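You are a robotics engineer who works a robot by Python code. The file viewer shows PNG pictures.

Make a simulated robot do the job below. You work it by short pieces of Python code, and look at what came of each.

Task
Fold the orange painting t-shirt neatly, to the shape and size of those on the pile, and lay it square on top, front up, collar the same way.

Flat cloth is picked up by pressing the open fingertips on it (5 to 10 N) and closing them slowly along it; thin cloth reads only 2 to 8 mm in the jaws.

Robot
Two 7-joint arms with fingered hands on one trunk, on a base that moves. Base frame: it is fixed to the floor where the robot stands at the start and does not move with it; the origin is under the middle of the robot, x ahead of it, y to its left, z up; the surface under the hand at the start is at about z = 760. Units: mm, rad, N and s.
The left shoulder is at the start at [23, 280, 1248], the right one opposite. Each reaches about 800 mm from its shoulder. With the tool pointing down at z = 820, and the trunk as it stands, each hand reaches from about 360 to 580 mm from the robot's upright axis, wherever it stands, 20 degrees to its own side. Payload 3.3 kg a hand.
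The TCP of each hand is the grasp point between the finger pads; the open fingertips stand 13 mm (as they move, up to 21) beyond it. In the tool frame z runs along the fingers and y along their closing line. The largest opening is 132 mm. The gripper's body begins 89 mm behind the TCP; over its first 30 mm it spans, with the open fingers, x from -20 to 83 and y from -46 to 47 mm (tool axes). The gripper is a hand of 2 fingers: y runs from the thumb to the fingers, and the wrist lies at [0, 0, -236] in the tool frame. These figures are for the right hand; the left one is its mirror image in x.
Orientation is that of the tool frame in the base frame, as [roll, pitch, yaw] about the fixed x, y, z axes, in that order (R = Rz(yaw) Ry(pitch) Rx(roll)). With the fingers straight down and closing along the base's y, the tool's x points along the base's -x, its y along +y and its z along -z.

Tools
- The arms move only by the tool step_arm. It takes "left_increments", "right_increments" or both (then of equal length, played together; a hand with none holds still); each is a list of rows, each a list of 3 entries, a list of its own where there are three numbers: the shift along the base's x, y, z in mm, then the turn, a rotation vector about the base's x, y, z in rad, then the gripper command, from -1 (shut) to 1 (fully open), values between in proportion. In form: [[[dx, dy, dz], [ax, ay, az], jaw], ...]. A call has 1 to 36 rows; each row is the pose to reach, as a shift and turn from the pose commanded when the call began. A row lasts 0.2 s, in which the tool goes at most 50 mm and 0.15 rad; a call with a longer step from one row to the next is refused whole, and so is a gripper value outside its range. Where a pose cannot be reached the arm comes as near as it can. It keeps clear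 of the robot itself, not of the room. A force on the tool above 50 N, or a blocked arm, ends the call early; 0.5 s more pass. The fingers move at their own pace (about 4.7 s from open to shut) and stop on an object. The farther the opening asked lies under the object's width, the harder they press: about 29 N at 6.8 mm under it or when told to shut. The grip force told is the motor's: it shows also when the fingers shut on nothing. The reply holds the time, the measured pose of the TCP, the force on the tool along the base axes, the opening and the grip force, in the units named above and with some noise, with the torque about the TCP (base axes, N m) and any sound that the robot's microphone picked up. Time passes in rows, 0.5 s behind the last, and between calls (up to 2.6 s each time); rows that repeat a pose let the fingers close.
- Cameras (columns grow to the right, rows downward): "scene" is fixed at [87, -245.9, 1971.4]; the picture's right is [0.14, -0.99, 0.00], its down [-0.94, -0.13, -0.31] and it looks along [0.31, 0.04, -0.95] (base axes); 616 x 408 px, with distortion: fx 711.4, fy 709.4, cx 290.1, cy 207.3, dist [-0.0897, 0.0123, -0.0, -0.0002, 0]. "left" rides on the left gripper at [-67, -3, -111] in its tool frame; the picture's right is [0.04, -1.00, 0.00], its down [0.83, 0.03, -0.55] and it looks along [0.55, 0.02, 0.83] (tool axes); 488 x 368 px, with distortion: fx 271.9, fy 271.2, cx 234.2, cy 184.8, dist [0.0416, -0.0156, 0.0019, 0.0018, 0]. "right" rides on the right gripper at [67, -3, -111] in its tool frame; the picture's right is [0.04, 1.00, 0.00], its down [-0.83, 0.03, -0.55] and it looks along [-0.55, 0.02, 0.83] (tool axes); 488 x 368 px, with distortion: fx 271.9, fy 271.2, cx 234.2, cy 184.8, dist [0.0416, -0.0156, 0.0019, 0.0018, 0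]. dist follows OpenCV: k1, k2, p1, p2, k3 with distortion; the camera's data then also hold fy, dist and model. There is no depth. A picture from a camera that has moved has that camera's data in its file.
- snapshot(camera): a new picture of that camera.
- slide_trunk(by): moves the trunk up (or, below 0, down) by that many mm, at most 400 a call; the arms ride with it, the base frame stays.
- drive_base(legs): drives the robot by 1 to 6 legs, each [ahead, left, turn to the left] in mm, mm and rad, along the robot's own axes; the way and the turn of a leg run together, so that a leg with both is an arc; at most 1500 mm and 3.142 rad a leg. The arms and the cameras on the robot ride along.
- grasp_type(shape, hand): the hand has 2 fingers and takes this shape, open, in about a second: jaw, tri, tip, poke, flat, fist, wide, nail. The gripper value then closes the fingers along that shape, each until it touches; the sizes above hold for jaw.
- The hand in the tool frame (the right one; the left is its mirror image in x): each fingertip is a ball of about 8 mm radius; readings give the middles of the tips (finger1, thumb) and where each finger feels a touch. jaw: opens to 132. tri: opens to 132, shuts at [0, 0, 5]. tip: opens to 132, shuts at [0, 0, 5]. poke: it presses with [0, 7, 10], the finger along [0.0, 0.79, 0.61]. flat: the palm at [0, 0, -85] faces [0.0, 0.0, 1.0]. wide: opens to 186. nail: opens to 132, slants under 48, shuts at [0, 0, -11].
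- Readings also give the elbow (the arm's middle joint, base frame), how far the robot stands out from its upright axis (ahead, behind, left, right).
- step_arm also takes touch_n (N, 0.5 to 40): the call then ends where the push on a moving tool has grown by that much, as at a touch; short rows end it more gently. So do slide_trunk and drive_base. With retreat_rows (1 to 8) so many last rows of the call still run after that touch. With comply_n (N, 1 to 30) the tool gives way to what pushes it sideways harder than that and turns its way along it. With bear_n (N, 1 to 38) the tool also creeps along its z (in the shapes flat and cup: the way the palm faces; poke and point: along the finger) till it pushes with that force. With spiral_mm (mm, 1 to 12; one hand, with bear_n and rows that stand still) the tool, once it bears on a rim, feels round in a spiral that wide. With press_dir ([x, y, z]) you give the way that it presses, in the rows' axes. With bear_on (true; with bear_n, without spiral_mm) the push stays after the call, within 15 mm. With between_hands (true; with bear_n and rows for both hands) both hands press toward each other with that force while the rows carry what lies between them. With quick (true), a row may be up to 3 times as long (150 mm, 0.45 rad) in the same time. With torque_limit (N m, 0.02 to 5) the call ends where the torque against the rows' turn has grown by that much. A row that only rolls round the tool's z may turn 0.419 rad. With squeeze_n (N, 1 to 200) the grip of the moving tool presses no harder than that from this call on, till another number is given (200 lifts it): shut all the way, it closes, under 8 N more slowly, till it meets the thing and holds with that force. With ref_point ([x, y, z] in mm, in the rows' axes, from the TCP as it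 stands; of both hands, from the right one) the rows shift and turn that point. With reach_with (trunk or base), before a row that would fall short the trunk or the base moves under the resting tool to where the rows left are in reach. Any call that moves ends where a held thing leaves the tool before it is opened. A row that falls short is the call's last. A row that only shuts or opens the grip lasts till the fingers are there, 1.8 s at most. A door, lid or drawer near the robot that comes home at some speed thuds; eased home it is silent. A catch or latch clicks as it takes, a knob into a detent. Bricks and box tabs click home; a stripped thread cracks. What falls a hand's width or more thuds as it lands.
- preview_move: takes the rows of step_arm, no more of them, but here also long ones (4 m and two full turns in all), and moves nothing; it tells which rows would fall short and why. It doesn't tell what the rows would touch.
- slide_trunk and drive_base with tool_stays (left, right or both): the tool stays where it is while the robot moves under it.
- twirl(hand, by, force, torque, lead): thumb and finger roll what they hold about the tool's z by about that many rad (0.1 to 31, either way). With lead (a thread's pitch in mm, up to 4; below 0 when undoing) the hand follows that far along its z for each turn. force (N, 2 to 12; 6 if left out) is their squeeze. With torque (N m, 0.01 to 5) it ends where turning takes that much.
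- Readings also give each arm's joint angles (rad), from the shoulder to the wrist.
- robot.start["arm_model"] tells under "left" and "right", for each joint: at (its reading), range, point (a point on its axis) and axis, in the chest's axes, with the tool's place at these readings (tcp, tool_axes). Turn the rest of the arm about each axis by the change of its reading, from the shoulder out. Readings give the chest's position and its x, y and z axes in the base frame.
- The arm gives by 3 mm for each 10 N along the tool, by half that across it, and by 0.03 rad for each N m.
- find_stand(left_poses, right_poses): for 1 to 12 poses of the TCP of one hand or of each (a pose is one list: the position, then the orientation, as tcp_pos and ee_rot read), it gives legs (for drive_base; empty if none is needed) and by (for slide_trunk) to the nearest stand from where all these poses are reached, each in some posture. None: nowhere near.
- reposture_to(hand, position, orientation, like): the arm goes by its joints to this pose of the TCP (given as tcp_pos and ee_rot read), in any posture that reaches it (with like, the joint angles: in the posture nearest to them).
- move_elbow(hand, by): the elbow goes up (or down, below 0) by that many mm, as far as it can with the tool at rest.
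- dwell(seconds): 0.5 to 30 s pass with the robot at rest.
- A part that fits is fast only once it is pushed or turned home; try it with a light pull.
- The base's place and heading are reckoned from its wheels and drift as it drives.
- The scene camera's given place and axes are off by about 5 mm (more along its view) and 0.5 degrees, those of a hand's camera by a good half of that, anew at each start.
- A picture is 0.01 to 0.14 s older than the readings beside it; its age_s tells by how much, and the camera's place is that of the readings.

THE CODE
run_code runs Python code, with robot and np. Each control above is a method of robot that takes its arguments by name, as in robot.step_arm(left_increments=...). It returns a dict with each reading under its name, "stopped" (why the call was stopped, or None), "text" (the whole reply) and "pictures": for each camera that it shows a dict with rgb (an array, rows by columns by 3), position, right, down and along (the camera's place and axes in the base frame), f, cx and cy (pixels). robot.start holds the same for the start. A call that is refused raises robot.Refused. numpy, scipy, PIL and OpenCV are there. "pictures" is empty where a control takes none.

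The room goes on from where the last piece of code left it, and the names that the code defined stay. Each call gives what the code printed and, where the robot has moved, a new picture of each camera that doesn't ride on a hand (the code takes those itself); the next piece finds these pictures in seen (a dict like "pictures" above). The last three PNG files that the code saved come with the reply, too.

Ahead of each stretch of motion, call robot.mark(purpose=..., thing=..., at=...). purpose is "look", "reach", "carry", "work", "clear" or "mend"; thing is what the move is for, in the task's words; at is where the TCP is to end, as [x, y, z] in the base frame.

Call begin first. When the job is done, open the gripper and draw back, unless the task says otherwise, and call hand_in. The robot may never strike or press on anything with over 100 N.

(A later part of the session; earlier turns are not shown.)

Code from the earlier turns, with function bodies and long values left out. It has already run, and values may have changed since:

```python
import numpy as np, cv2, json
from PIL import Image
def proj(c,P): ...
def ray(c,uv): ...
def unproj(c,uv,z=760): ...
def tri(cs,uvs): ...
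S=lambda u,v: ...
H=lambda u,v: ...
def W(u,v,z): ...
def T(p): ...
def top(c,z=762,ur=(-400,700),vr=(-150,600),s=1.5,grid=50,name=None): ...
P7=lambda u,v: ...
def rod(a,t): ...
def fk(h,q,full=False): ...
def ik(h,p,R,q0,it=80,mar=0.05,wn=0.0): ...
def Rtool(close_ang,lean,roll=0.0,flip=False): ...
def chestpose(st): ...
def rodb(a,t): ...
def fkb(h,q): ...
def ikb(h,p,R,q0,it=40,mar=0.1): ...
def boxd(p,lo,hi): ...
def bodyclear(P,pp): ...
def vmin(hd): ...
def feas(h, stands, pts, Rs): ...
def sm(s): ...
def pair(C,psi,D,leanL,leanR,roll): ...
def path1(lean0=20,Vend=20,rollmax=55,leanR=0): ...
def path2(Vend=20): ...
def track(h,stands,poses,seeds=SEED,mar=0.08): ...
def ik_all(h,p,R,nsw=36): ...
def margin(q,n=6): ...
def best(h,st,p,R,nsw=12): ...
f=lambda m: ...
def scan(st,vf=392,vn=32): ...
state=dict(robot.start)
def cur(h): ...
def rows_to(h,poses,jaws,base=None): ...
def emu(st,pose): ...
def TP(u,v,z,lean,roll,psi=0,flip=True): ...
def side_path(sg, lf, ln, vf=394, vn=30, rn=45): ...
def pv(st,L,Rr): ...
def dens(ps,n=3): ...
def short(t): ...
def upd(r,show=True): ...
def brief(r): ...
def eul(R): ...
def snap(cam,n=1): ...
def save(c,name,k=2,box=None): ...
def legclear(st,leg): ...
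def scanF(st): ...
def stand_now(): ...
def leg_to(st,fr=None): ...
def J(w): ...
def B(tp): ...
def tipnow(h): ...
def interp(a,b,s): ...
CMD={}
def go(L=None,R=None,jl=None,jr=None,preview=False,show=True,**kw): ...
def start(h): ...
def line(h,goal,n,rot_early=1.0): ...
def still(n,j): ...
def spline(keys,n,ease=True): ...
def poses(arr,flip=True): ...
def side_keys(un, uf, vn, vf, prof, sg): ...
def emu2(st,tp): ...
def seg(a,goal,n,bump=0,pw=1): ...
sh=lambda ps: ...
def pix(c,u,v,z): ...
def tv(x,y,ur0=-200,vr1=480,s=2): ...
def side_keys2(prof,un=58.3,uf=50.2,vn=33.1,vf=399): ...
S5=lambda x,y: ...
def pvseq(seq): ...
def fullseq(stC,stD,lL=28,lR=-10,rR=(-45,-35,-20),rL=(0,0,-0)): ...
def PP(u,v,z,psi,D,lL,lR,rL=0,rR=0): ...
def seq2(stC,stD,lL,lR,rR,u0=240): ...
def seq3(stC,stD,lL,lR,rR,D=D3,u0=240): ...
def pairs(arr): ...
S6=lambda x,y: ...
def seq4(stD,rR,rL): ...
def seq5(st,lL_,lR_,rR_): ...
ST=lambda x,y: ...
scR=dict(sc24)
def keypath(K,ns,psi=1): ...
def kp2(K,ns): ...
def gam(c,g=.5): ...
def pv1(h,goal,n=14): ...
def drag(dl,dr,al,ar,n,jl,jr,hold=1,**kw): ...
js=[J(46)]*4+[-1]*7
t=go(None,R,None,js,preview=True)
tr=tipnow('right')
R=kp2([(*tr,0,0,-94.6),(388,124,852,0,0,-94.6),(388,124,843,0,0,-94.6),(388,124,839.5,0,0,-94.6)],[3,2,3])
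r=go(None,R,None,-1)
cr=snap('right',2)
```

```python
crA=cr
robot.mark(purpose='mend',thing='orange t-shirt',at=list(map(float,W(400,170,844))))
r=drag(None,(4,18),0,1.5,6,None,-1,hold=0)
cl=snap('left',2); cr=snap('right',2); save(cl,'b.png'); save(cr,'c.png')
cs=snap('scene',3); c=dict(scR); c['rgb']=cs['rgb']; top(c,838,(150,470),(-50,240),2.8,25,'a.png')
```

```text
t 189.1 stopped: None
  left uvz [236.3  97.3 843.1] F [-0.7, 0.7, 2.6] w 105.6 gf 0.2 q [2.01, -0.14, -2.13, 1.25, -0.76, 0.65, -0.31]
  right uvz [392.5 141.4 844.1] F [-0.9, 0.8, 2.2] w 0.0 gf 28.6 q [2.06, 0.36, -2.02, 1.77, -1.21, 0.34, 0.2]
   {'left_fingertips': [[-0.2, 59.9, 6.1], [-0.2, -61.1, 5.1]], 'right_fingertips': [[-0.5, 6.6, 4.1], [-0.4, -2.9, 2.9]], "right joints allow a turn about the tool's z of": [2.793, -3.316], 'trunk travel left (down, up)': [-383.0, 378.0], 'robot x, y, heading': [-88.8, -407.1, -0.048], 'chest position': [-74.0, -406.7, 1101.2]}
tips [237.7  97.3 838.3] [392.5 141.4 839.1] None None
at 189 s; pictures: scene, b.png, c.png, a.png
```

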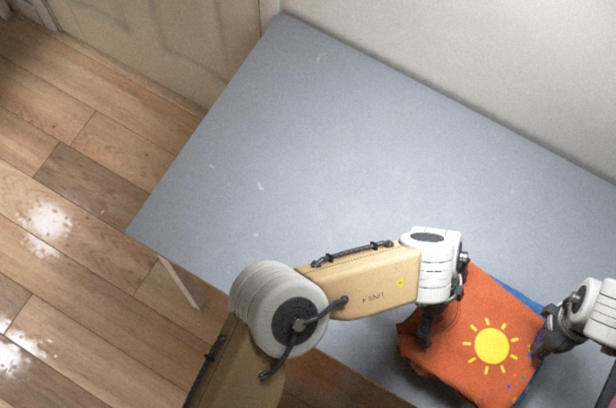

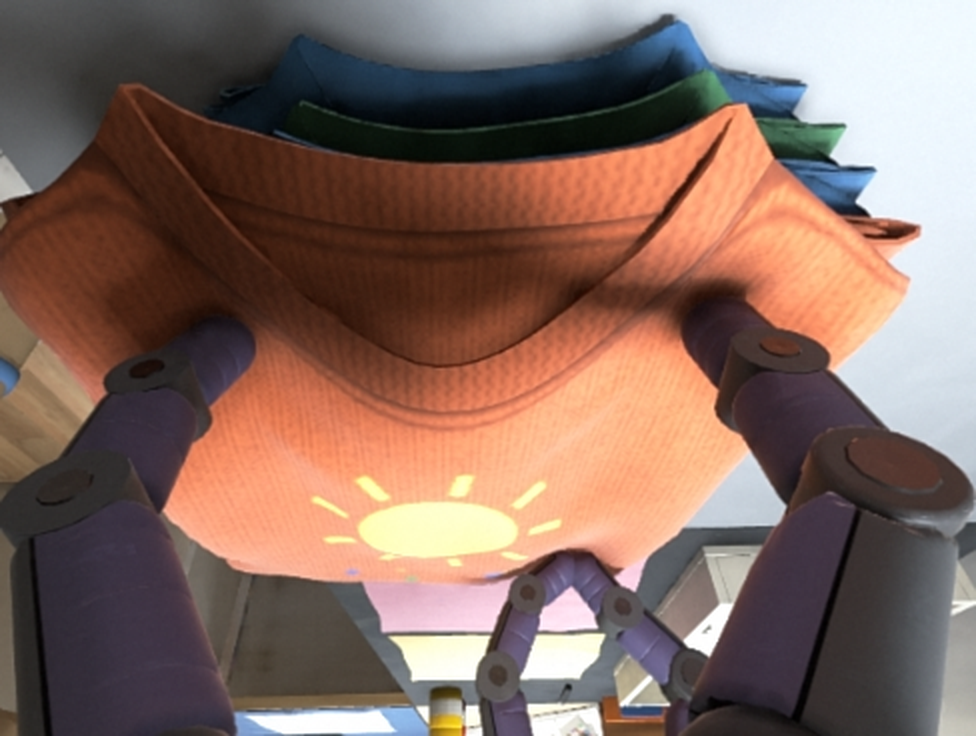

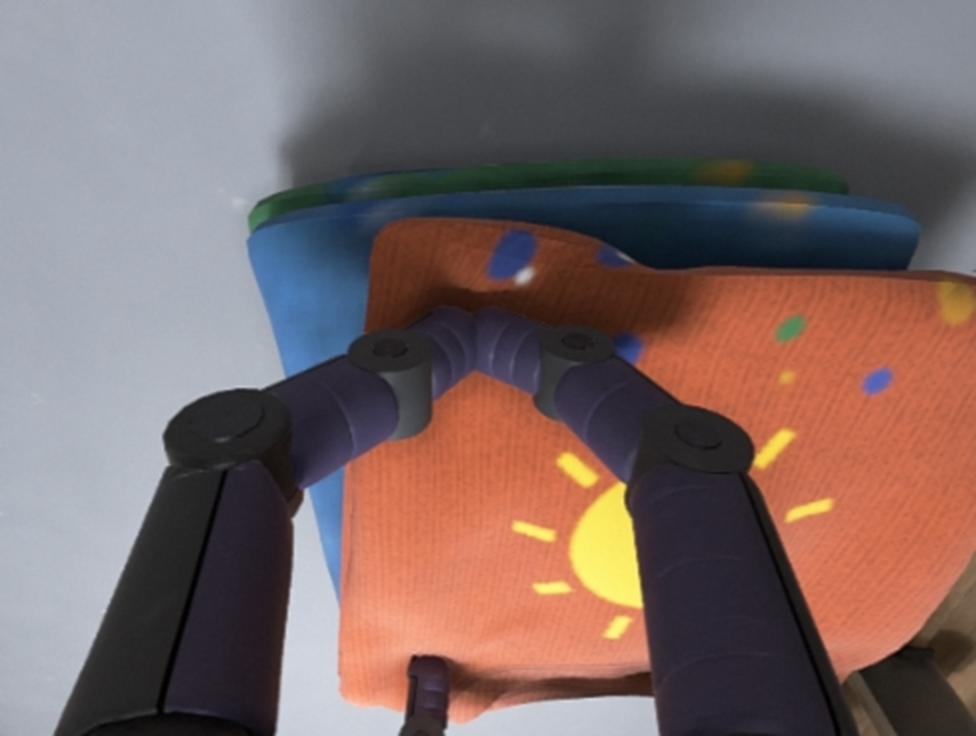

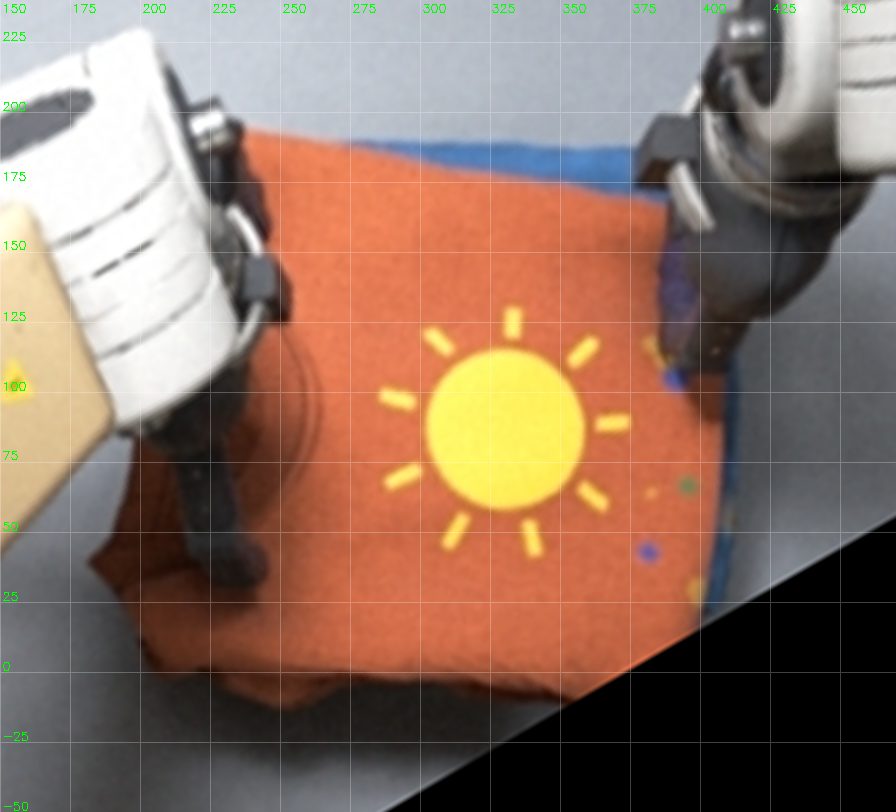

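```python
r=drag((5,5,0),(6,20,-1.2),0,1.5,7,J(104),-1,hold=0)
cl=snap('left',2); cr=snap('right',2); save(cl,'b.png'); save(cr,'c.png')
cs=snap('scene',3); c=dict(scR); c['rgb']=cs['rgb']; top(c,838,(150,470),(-50,240),2.8,25,'a.png')
```

```text
t 191.0 stopped: None
  left uvz [241.5 102.2 843.2] F [-1.0, 1.4, 2.0] w 104.0 gf 0.0 q [2.0, -0.17, -2.14, 1.21, -0.76, 0.67, -0.31]
  right uvz [398.7 161.5 843. ] F [-1.1, 0.9, 2.6] w 0.0 gf 29.1 q [2.06, 0.38, -2.06, 1.69, -1.2, 0.35, 0.09]
   {'left_fingertips': [[-0.2, 59.6, 4.8], [0.0, -59.4, 4.7]], 'right_fingertips': [[-0.5, 6.6, 4.1], [-0.4, -2.9, 2.9]], "left joints allow a turn about the tool's z of": [1.571, -3.84], "right joints allow a turn about the tool's z of": [2.967, -3.316], 'trunk travel left (down, up)': [-383.0, 378.0], 'robot x, y, heading': [-88.8, -407.1, -0.048], 'chest position': [-74.0, -406.5, 1101.2]}
tips [242.9 102.2 838.4] [398.7 161.5 838. ] None None
at 191 s; pictures: scene, b.png, c.png, a.png
```

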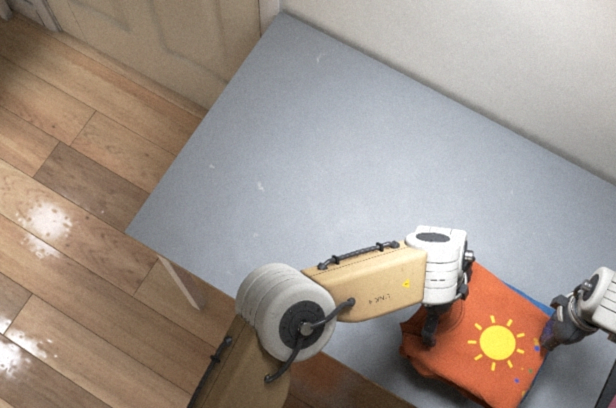

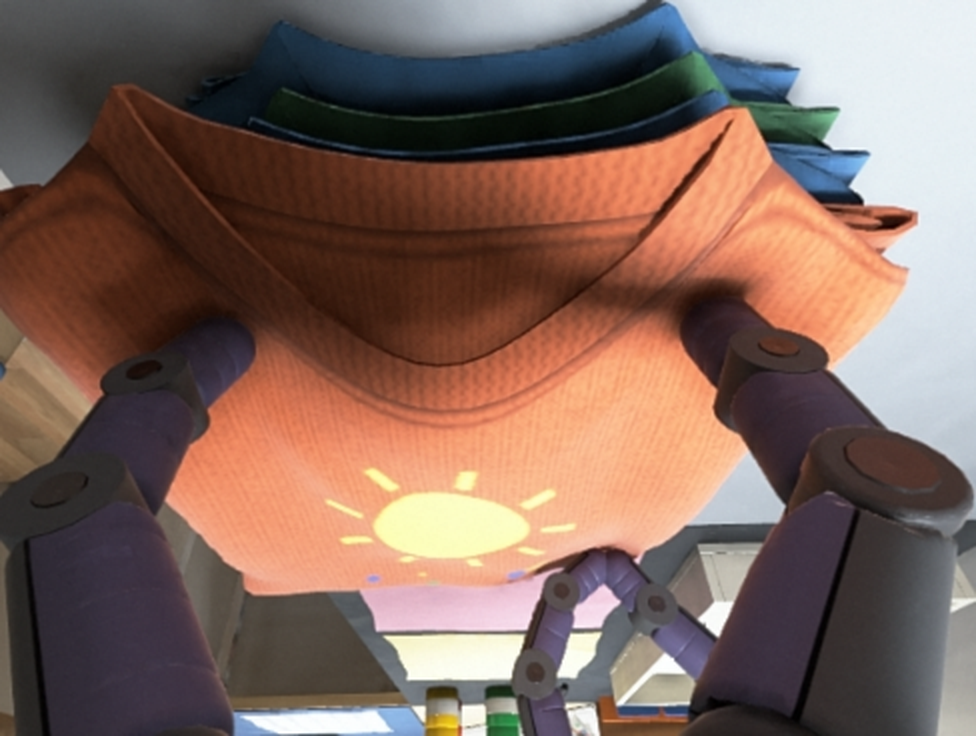

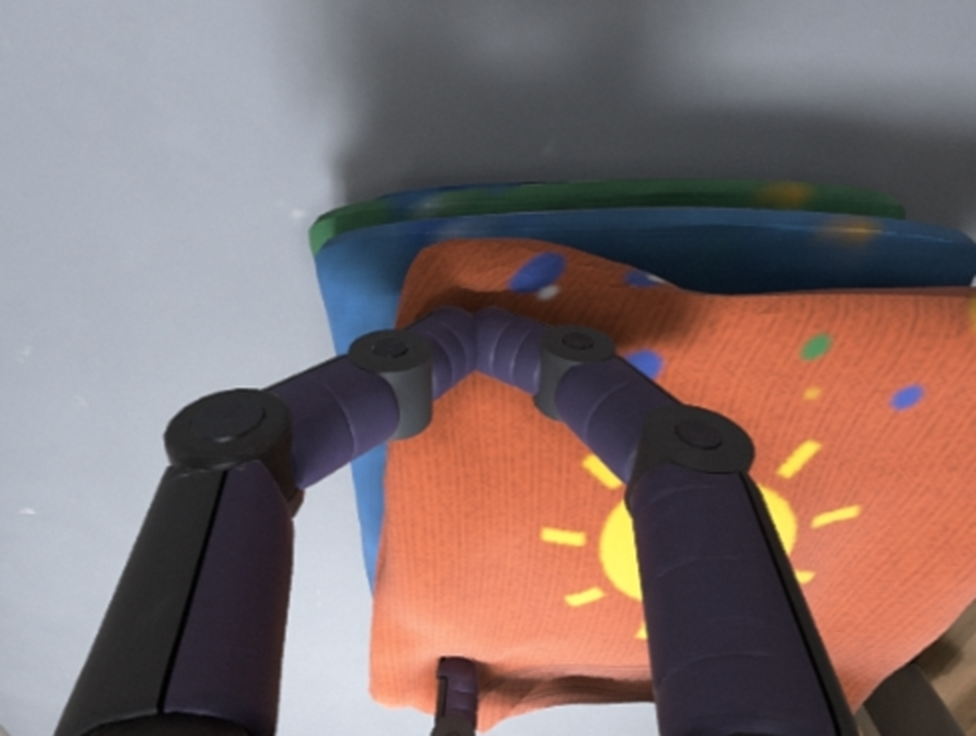

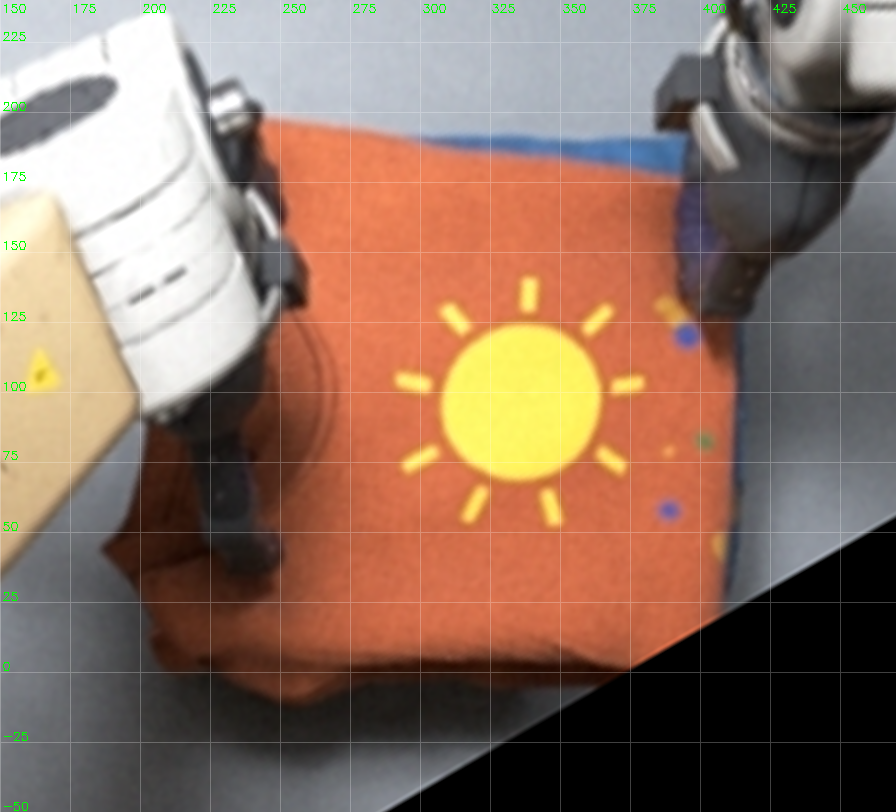

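```python
def look(z=838):
    global cl,cr,cs
    cl=snap('left',2); cr=snap('right',2); save(cl,'b.png'); save(cr,'c.png')
    cs=snap('scene',3); c=dict(scR); c['rgb']=cs['rgb']; top(c,z,(150,470),(-50,240),2.8,25,'a.png')
r=drag((2,0,0),(1,15,0),2,2,7,J(104),-1,hold=0)
look()
```

```text
t 192.8 stopped: None
  left uvz [243.4 102.9 843.2] F [-0.6, 1.0, 1.5] w 103.5 gf 0.1 q [2.0, -0.17, -2.12, 1.22, -0.77, 0.65, -0.28]
  right uvz [400.1 176.7 842.2] F [-0.8, 0.2, 1.5] w 0.0 gf 29.1 q [2.05, 0.36, -2.08, 1.61, -1.2, 0.38, -0.0]
   {'left_fingertips': [[-0.2, 59.6, 4.8], [-0.5, -60.2, 4.5]], 'right_fingertips': [[-0.5, 6.6, 4.1], [-0.4, -2.9, 2.9]], "left joints allow a turn about the tool's z of": [1.571, -3.665], "right joints allow a turn about the tool's z of": [2.967, -3.142], 'trunk travel left (down, up)': [-383.0, 378.0], 'robot x, y, heading': [-88.8, -407.1, -0.048], 'chest position': [-73.7, -406.8, 1101.2]}
tips [244.9 103.  838.4] [400.1 176.7 837.2] None None
at 193 s; pictures: scene, b.png, c.png, a.png
```

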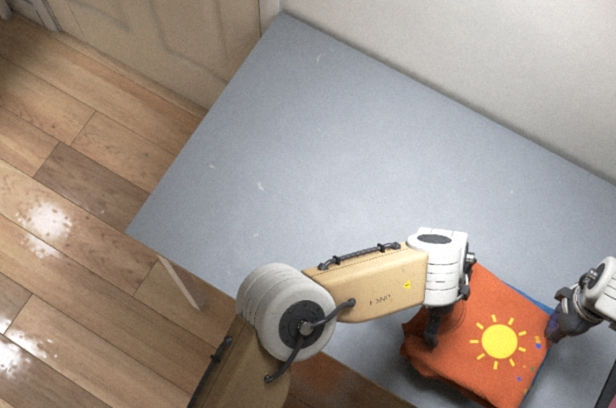

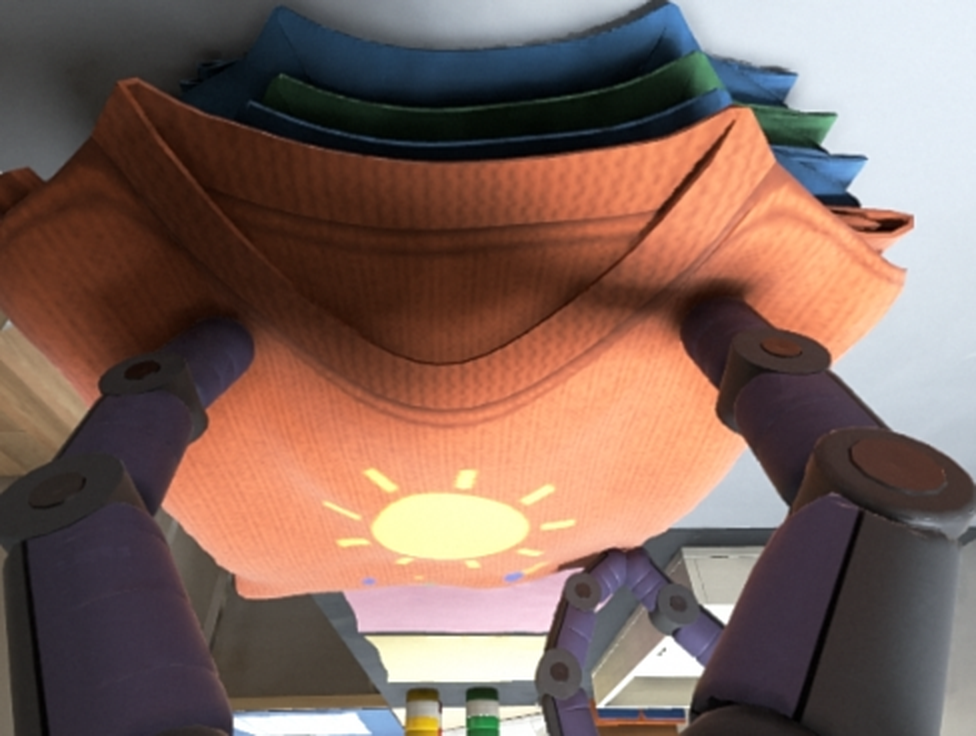

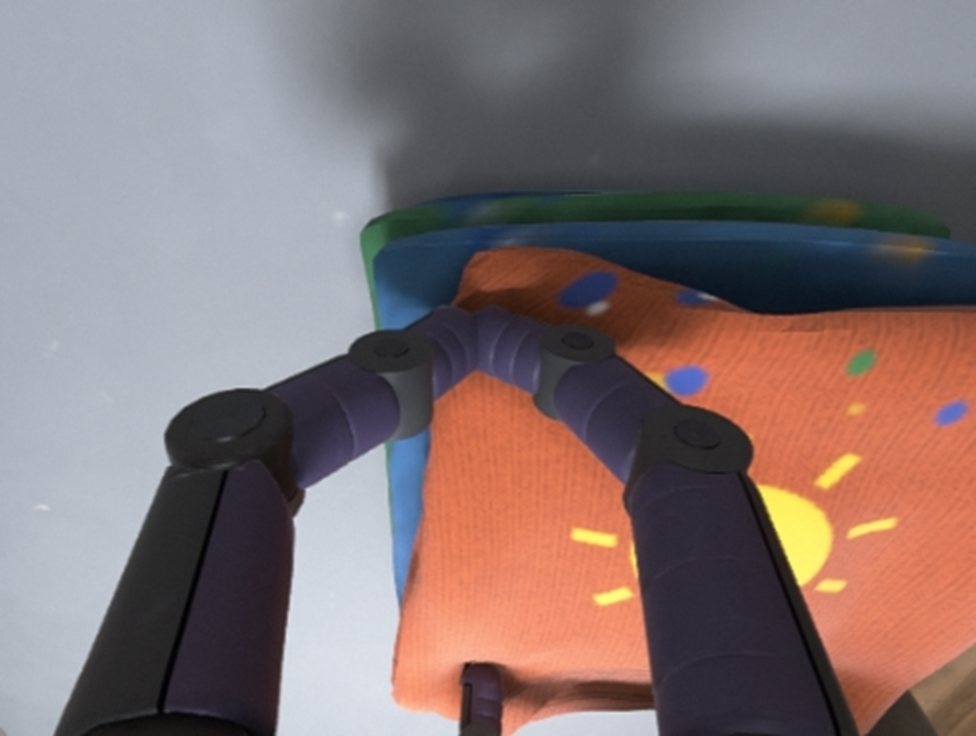

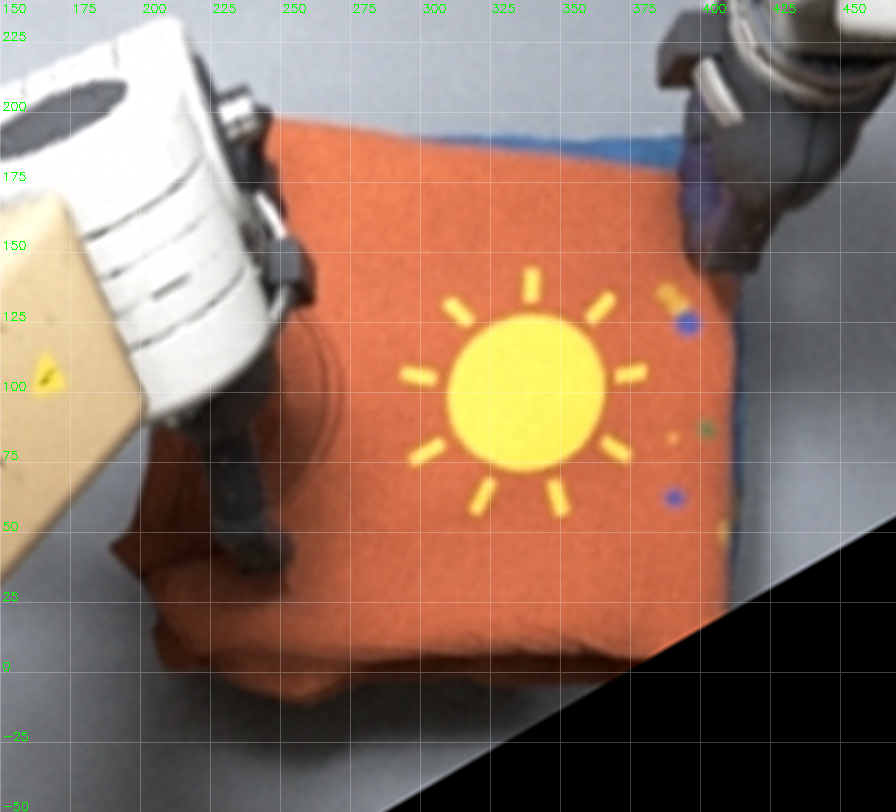

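```python
CMD.clear()
tr=tipnow('right')
R=kp2([(*tr,0,0,-89.6),(400,172,866,0,0,-92),(392,70,885,-5,0,-135),(362,-35,872,-14,0,-175),(355,-45,850,-16,0,-180)],[3,7,7,4])
js=[-1]*4+[J(66)]*17
t=go(None,R,None,js,preview=True); print(t)
if 'fall short' not in t:
    robot.mark(purpose='mend',thing='orange t-shirt',at=list(map(float,R[-1][0])))
    r=go(None,R,None,js)
    look()
    cr=snap('right',6); save(gam(cr,.6),'c.png')
```

```text
right hand would fall short: row 16, 17, 18, 19, 20, 21 (row 16: the arm would meet the robot's body; short by 7.0 mm and 0.052 rad; the last pose is in reach with the trunk moved by 200.0 mm; with reach_with the robot looks for a place from which the rows are in reach)
at 193 s; pictures: scene
```

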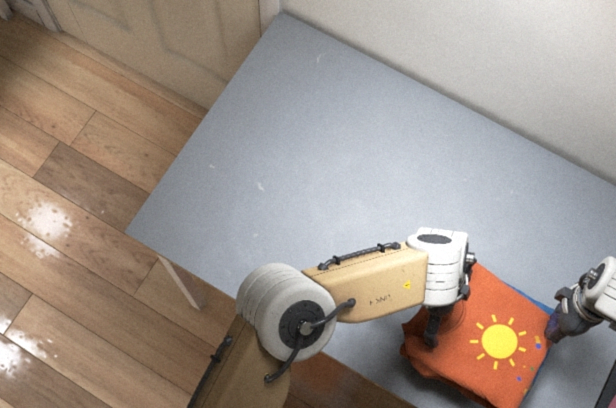

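```python
def tryR(end,mid=None):
    u,v,z,l,ro,ps=end
    R=kp2([(*tr,0,0,-89.6),(400,172,866,0,0,-92),((400+u)/2+8,70,885,l*.4,ro*.4,(ps-92)/2),(u+5,v+8,872,l*.9,ro*.9,ps*.95-4.6),end],[3,7,7,4])
    return R,go(None,R,None,0,preview=True)
for end in[(355,-35,835,0,0,-180),(370,-30,835,0,0,-180),(355,-35,835,8,0,-180),(355,-35,835,0,20,-180),(330,-35,835,0,30,-180),(330,-35,835,-15,35,-180),(355,-35,835,-20,0,-90),(300,-35,835,-30,0,-90),(300,-35,835,-35,-15,-90),(260,-35,835,-40,-15,-90),(355,-35,835,0,0,0),(355,-35,835,-10,0,0)]:
    print(end,tryR(end)[1][:170])
```

```text
(355, -35, 835, 0, 0, -180) every row is in reach
(370, -30, 835, 0, 0, -180) every row is in reach
(355, -35, 835, 8, 0, -180) every row is in reach
(355, -35, 835, 0, 20, -180) right hand would fall short: row 18, 19, 20, 21 (row 18: joint 4 at its end (1 is at the shoulder); short by 5.0 mm and 0.017 rad; the last pose is in reach with the trun
(330, -35, 835, 0, 30, -180) right hand would fall short: row 17, 18, 19, 20, 21 (row 17: joint 4 at its end (1 is at the shoulder); short by 5.0 mm and 0.035 rad; the last pose is in reach with the 
(330, -35, 835, -15, 35, -180) right hand would fall short: row 14, 15, 16, 17, 18, 19, 20, 21 (row 14: joint 4 at its end (1 is at the shoulder); short by 4.0 mm and 0.017 rad; the last pose is in rea
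(355, -35, 835, -20, 0, -90) right hand would fall short: row 17, 18, 19, 20, 21 (row 17: joint 4 at its end (1 is at the shoulder); short by 7.0 mm and 0.017 rad; the last pose is in reach with the 
(300, -35, 835, -30, 0, -90) every row is in reach
(300, -35, 835, -35, -15, -90) right hand would fall short: row 14, 15, 16, 17, 18, 19, 20, 21 (row 14: joint 4 at its end (1 is at the shoulder); short by 8.0 mm and 0.017 rad; the last pose is in rea
(260, -35, 835, -40, -15, -90) right hand would fall short: row 16, 17, 18, 19, 20, 21 (row 16: joint 4 at its end (1 is at the shoulder); short by 5.0 mm and 0.017 rad; the last pose is in reach with 
(355, -35, 835, 0, 0, 0) every row is in reach
(355, -35, 835, -10, 0, 0) every row is in reach
at 193 s; pictures: scene
```

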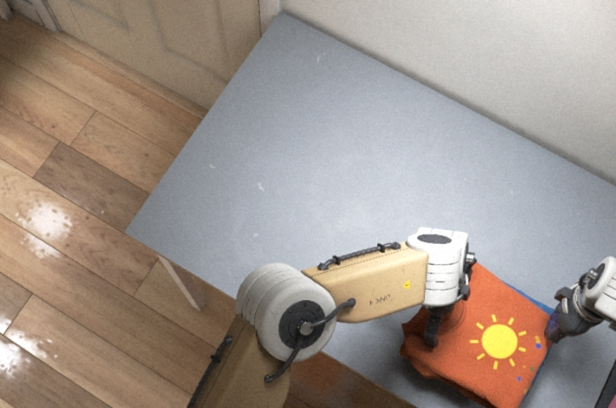

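```python
R,t=tryR((362,-34,846,0,0,-180))
js=[-1]*4+[J(50)]*17
print(t)
if 'fall short' not in t:
    robot.mark(purpose='mend',thing='orange t-shirt',at=list(map(float,R[-1][0])))
    r=go(None,R,None,js)
    look()
    cr=snap('right',6); save(gam(cr,.6),'c.png')
```

```text
every row is in reach
t 197.5 stopped: None
  left uvz [243.1 102.7 843.4] F [-0.1, 0.1, 2.7] w 91.4 gf 2.0 q [2.0, -0.17, -2.12, 1.22, -0.77, 0.66, -0.28]
  right uvz [361.6 -34.1 851.7] F [-0.3, -0.1, 0.7] w 51.0 gf 0.0 q [2.1, 0.13, -1.78, 2.29, -1.15, 0.27, 2.51]
   {'left_fingertips': [[0.1, 50.5, 5.8], [0.4, -53.1, 4.6]], 'right_fingertips': [[0.1, 33.4, 4.6], [0.2, -34.0, 4.9]], "right joints allow a turn about the tool's z of": [0.524, -5.411], 'trunk travel left (down, up)': [-383.0, 378.0], 'robot x, y, heading': [-88.8, -407.1, -0.048], 'chest position': [-74.2, -406.4, 1101.1]}
at 198 s; pictures: scene, b.png, a.png, c.png
```

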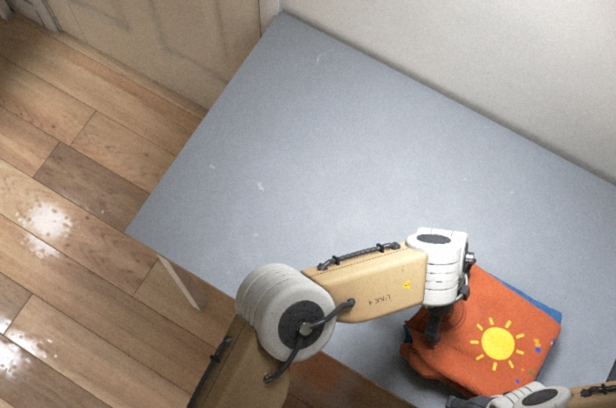

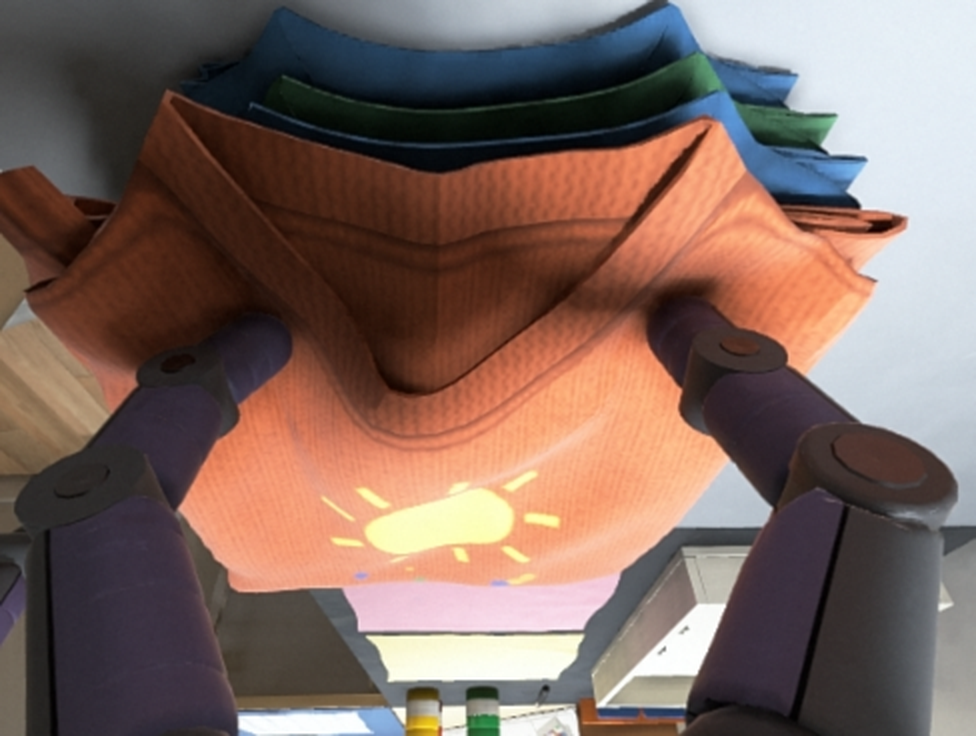

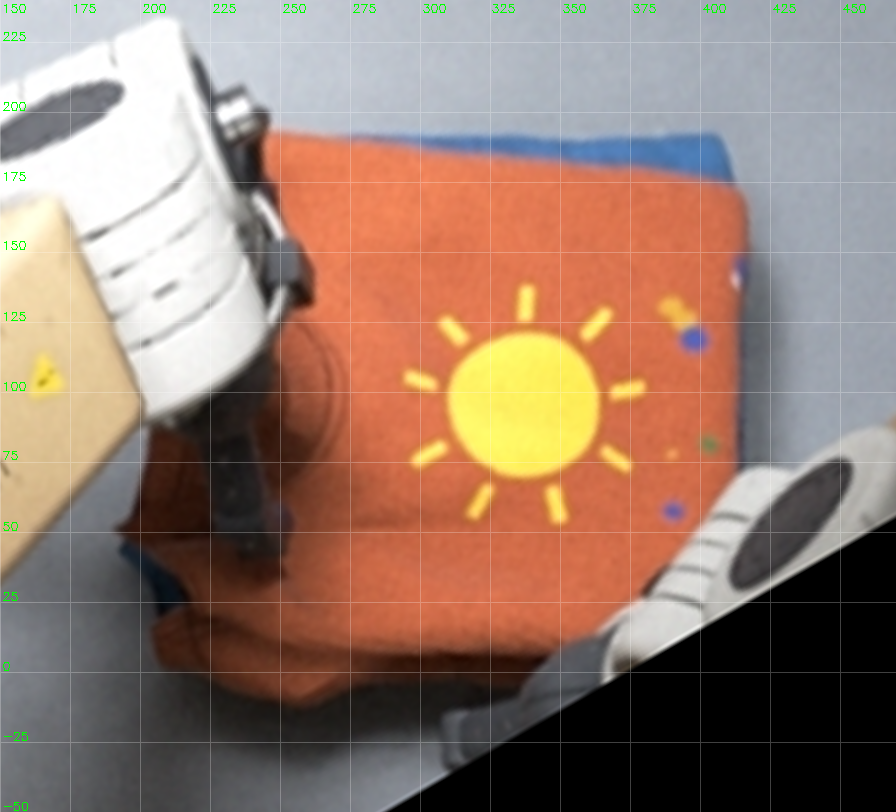

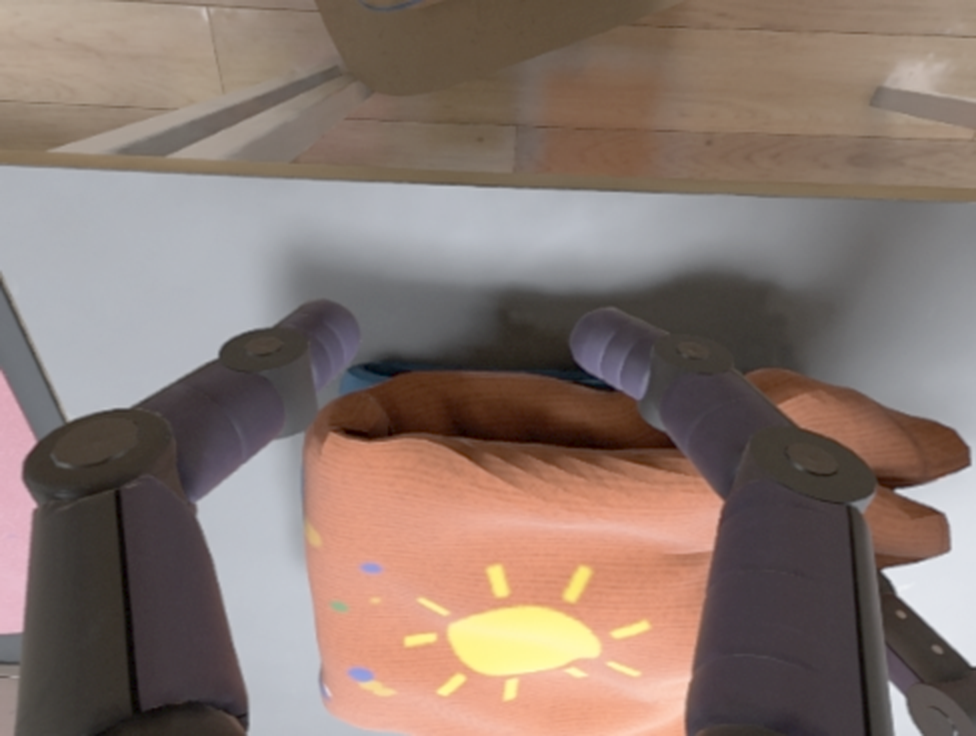

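```python
r=upd(robot.dwell(seconds=0.5))
cl=snap('left',4); cr=snap('right',6); cs=snap('scene',4)
save(gam(cl,.7),'b.png'); save(gam(cr,.6),'c.png',4,(130,150,488,368))
c=dict(scR); c['rgb']=gam(cs,.6)['rgb']
a=top(c,825,(170,450),(-50,110),3.5,25)
b=top(gam(cr,.6),825,(170,450),(-50,110),3.5,25)
Image.fromarray(np.vstack([a,b])).save('a.png')
```

```text
t 198.1 stopped: None
  left uvz [243.2 102.8 843. ] F [0.3, -0.3, 2.2] w 86.8 gf 1.4 q [2.0, -0.17, -2.12, 1.22, -0.77, 0.65, -0.28]
  right uvz [361.3 -34.3 851.4] F [-0.1, 0.0, 0.8] w 51.0 gf 0.1 q [2.1, 0.13, -1.78, 2.29, -1.15, 0.26, 2.51]
   {'left_mean force': [0.05, -0.11, 2.32], 'left_fingertips': [[0.5, 50.9, 4.9], [0.4, -51.5, 5.7]], 'right_mean force': [-0.14, -0.07, 0.73], 'right_fingertips': [[0.1, 33.4, 4.6], [0.2, -34.0, 4.9]], 'trunk travel left (down, up)': [-383.0, 378.0], 'robot x, y, heading': [-88.8, -407.1, -0.048], 'chest position': [-74.1, -406.4, 1101.1]}
at 198 s; pictures: scene, b.png, c.png, a.png
```

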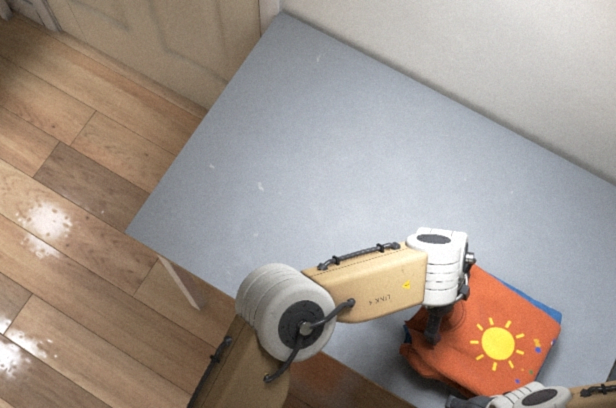

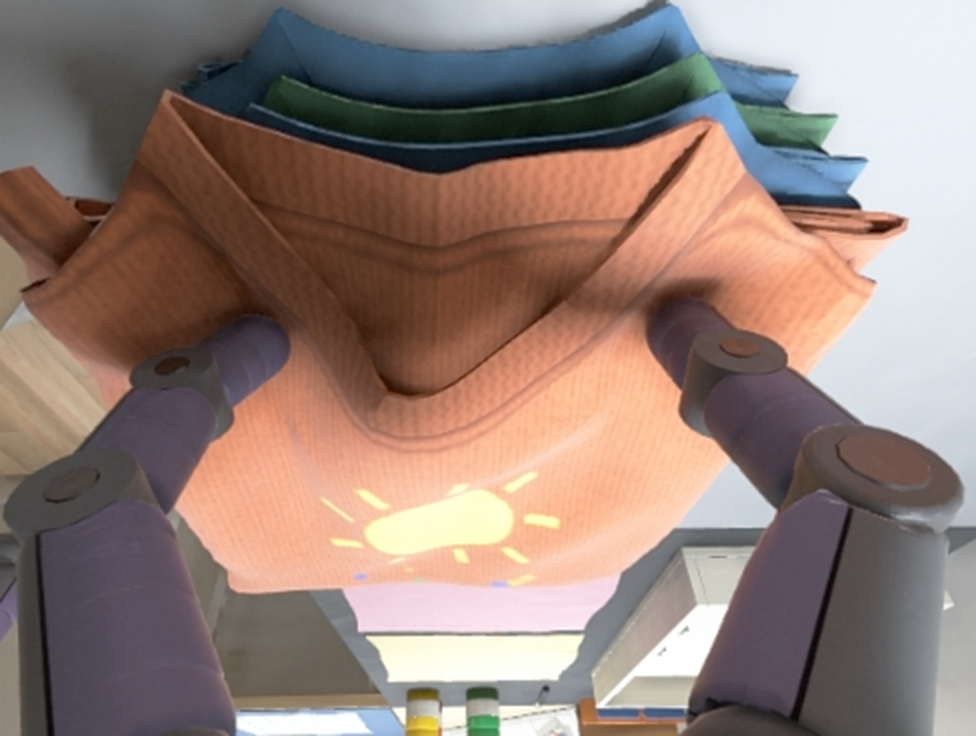

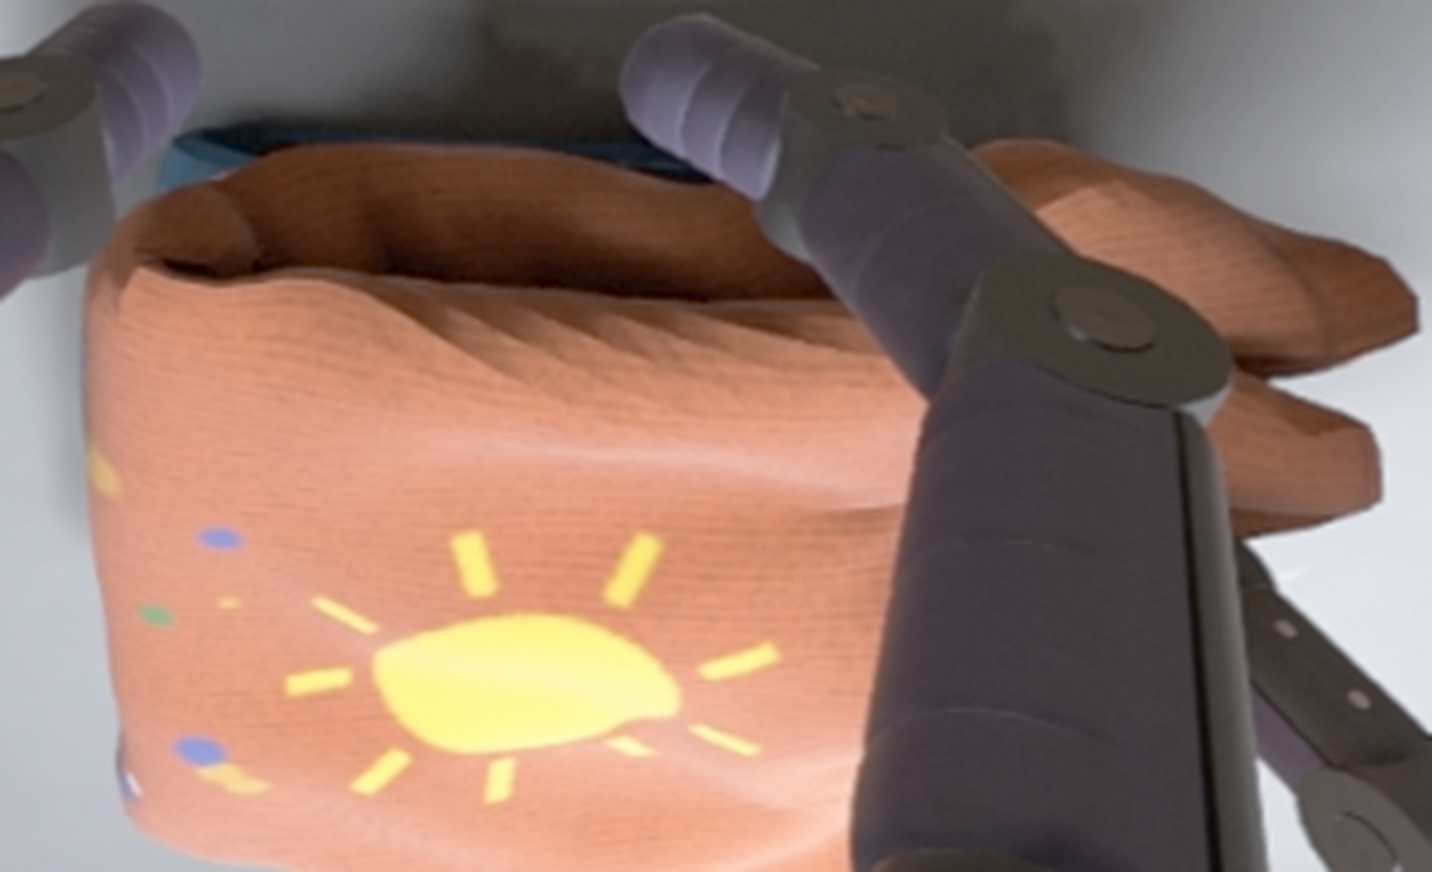

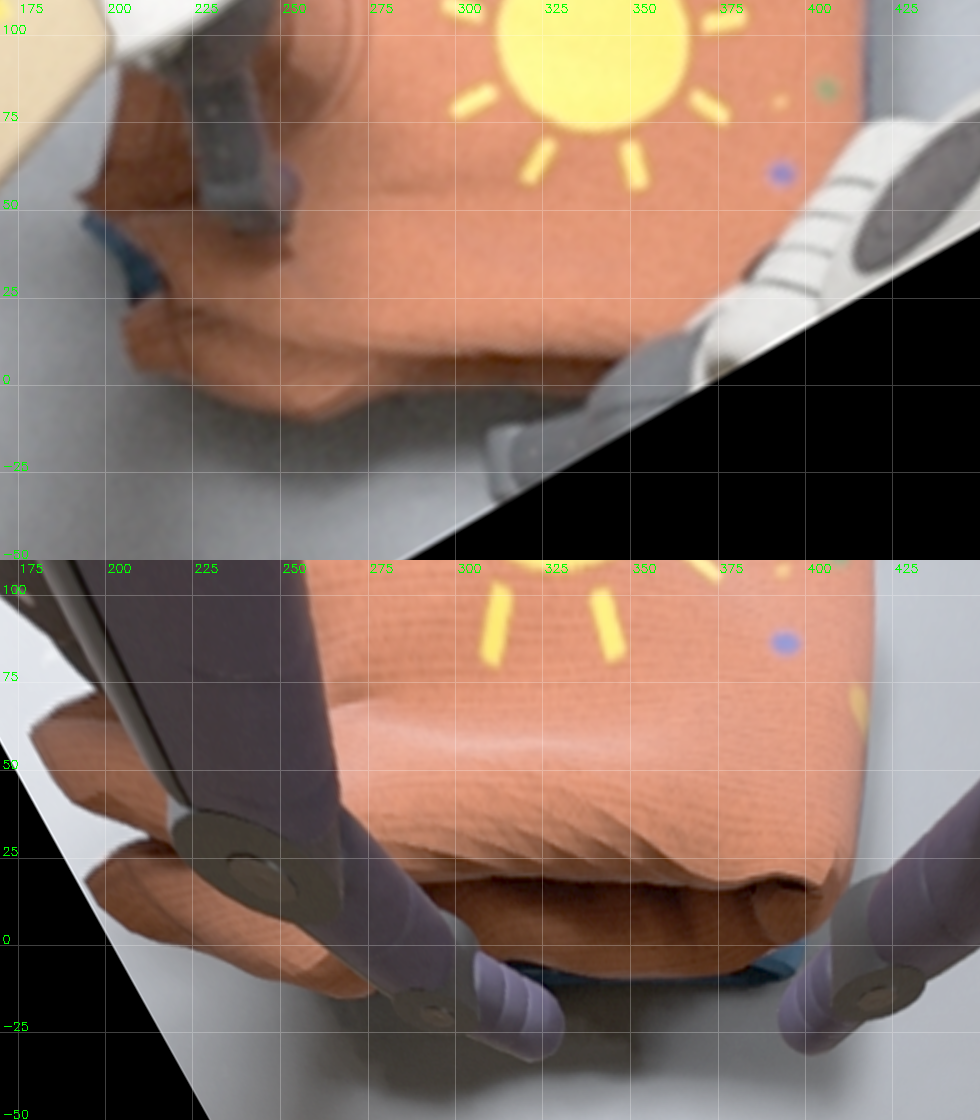

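```python
CMD.clear()
tl=tipnow('left'); tr=tipnow('right')
L=kp2([(*tl,17,0,-88),(244,102,874,17,0,-88),(244,40,890,15,8,-45),(252,-34,865,12,15,-4),(255,-36,822,12,15,0)],[4,8,7,5])
R=kp2([(*tr,0,0,-180),(364,-34,846,0,0,-180),(370,-32,840,0,0,-180),(376,-27,816,0,0,-180)],[12,6,6])
jl=[J(96)]*4+[-1]*20
t=go(L,R,jl,-1,preview=True); print(t)
if 'fall short' not in t:
    robot.mark(purpose='mend',thing='orange t-shirt',at=list(map(float,L[-1][0])))
    r=go(L,R,jl,-1)
    print(tipnow('left'),tipnow('right'))
    look()
    cl=snap('left',5); save(gam(cl,.6),'b.png'); cr=snap('right',5); save(gam(cr,.6),'c.png')
```

```text
every row is in reach
t 204.1 stopped: None
  left uvz [254.1 -37.9 826.7] F [-0.3, 0.2, 0.0] w 0.0 gf 2.8 q [1.88, 0.08, -1.75, 2.14, -1.07, -0.12, 1.69]
  right uvz [376.6 -26.7 821. ] F [0.2, 0.2, 1.1] w 0.5 gf 3.0 q [2.02, 0.16, -1.85, 2.33, -1.15, 0.13, 2.5]
   {'left_fingertips': [[-0.2, 6.5, 4.8], [0.7, -6.4, 3.8]], 'right_fingertips': [[-0.1, 7.1, 5.5], [1.0, -6.6, 3.8]], "left joints allow a turn about the tool's z of": [4.712, -1.396], "right joints allow a turn about the tool's z of": [0.524, -5.411], 'trunk travel left (down, up)': [-383.0, 378.0], 'robot x, y, heading': [-88.8, -407.1, -0.048], 'chest position': [-74.4, -406.1, 1101.0]}
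[255.37216288 -36.92016332 821.97420762] [376.55605838 -26.65460396 816.00004041]
at 204 s; pictures: scene, a.png, b.png, c.png
```

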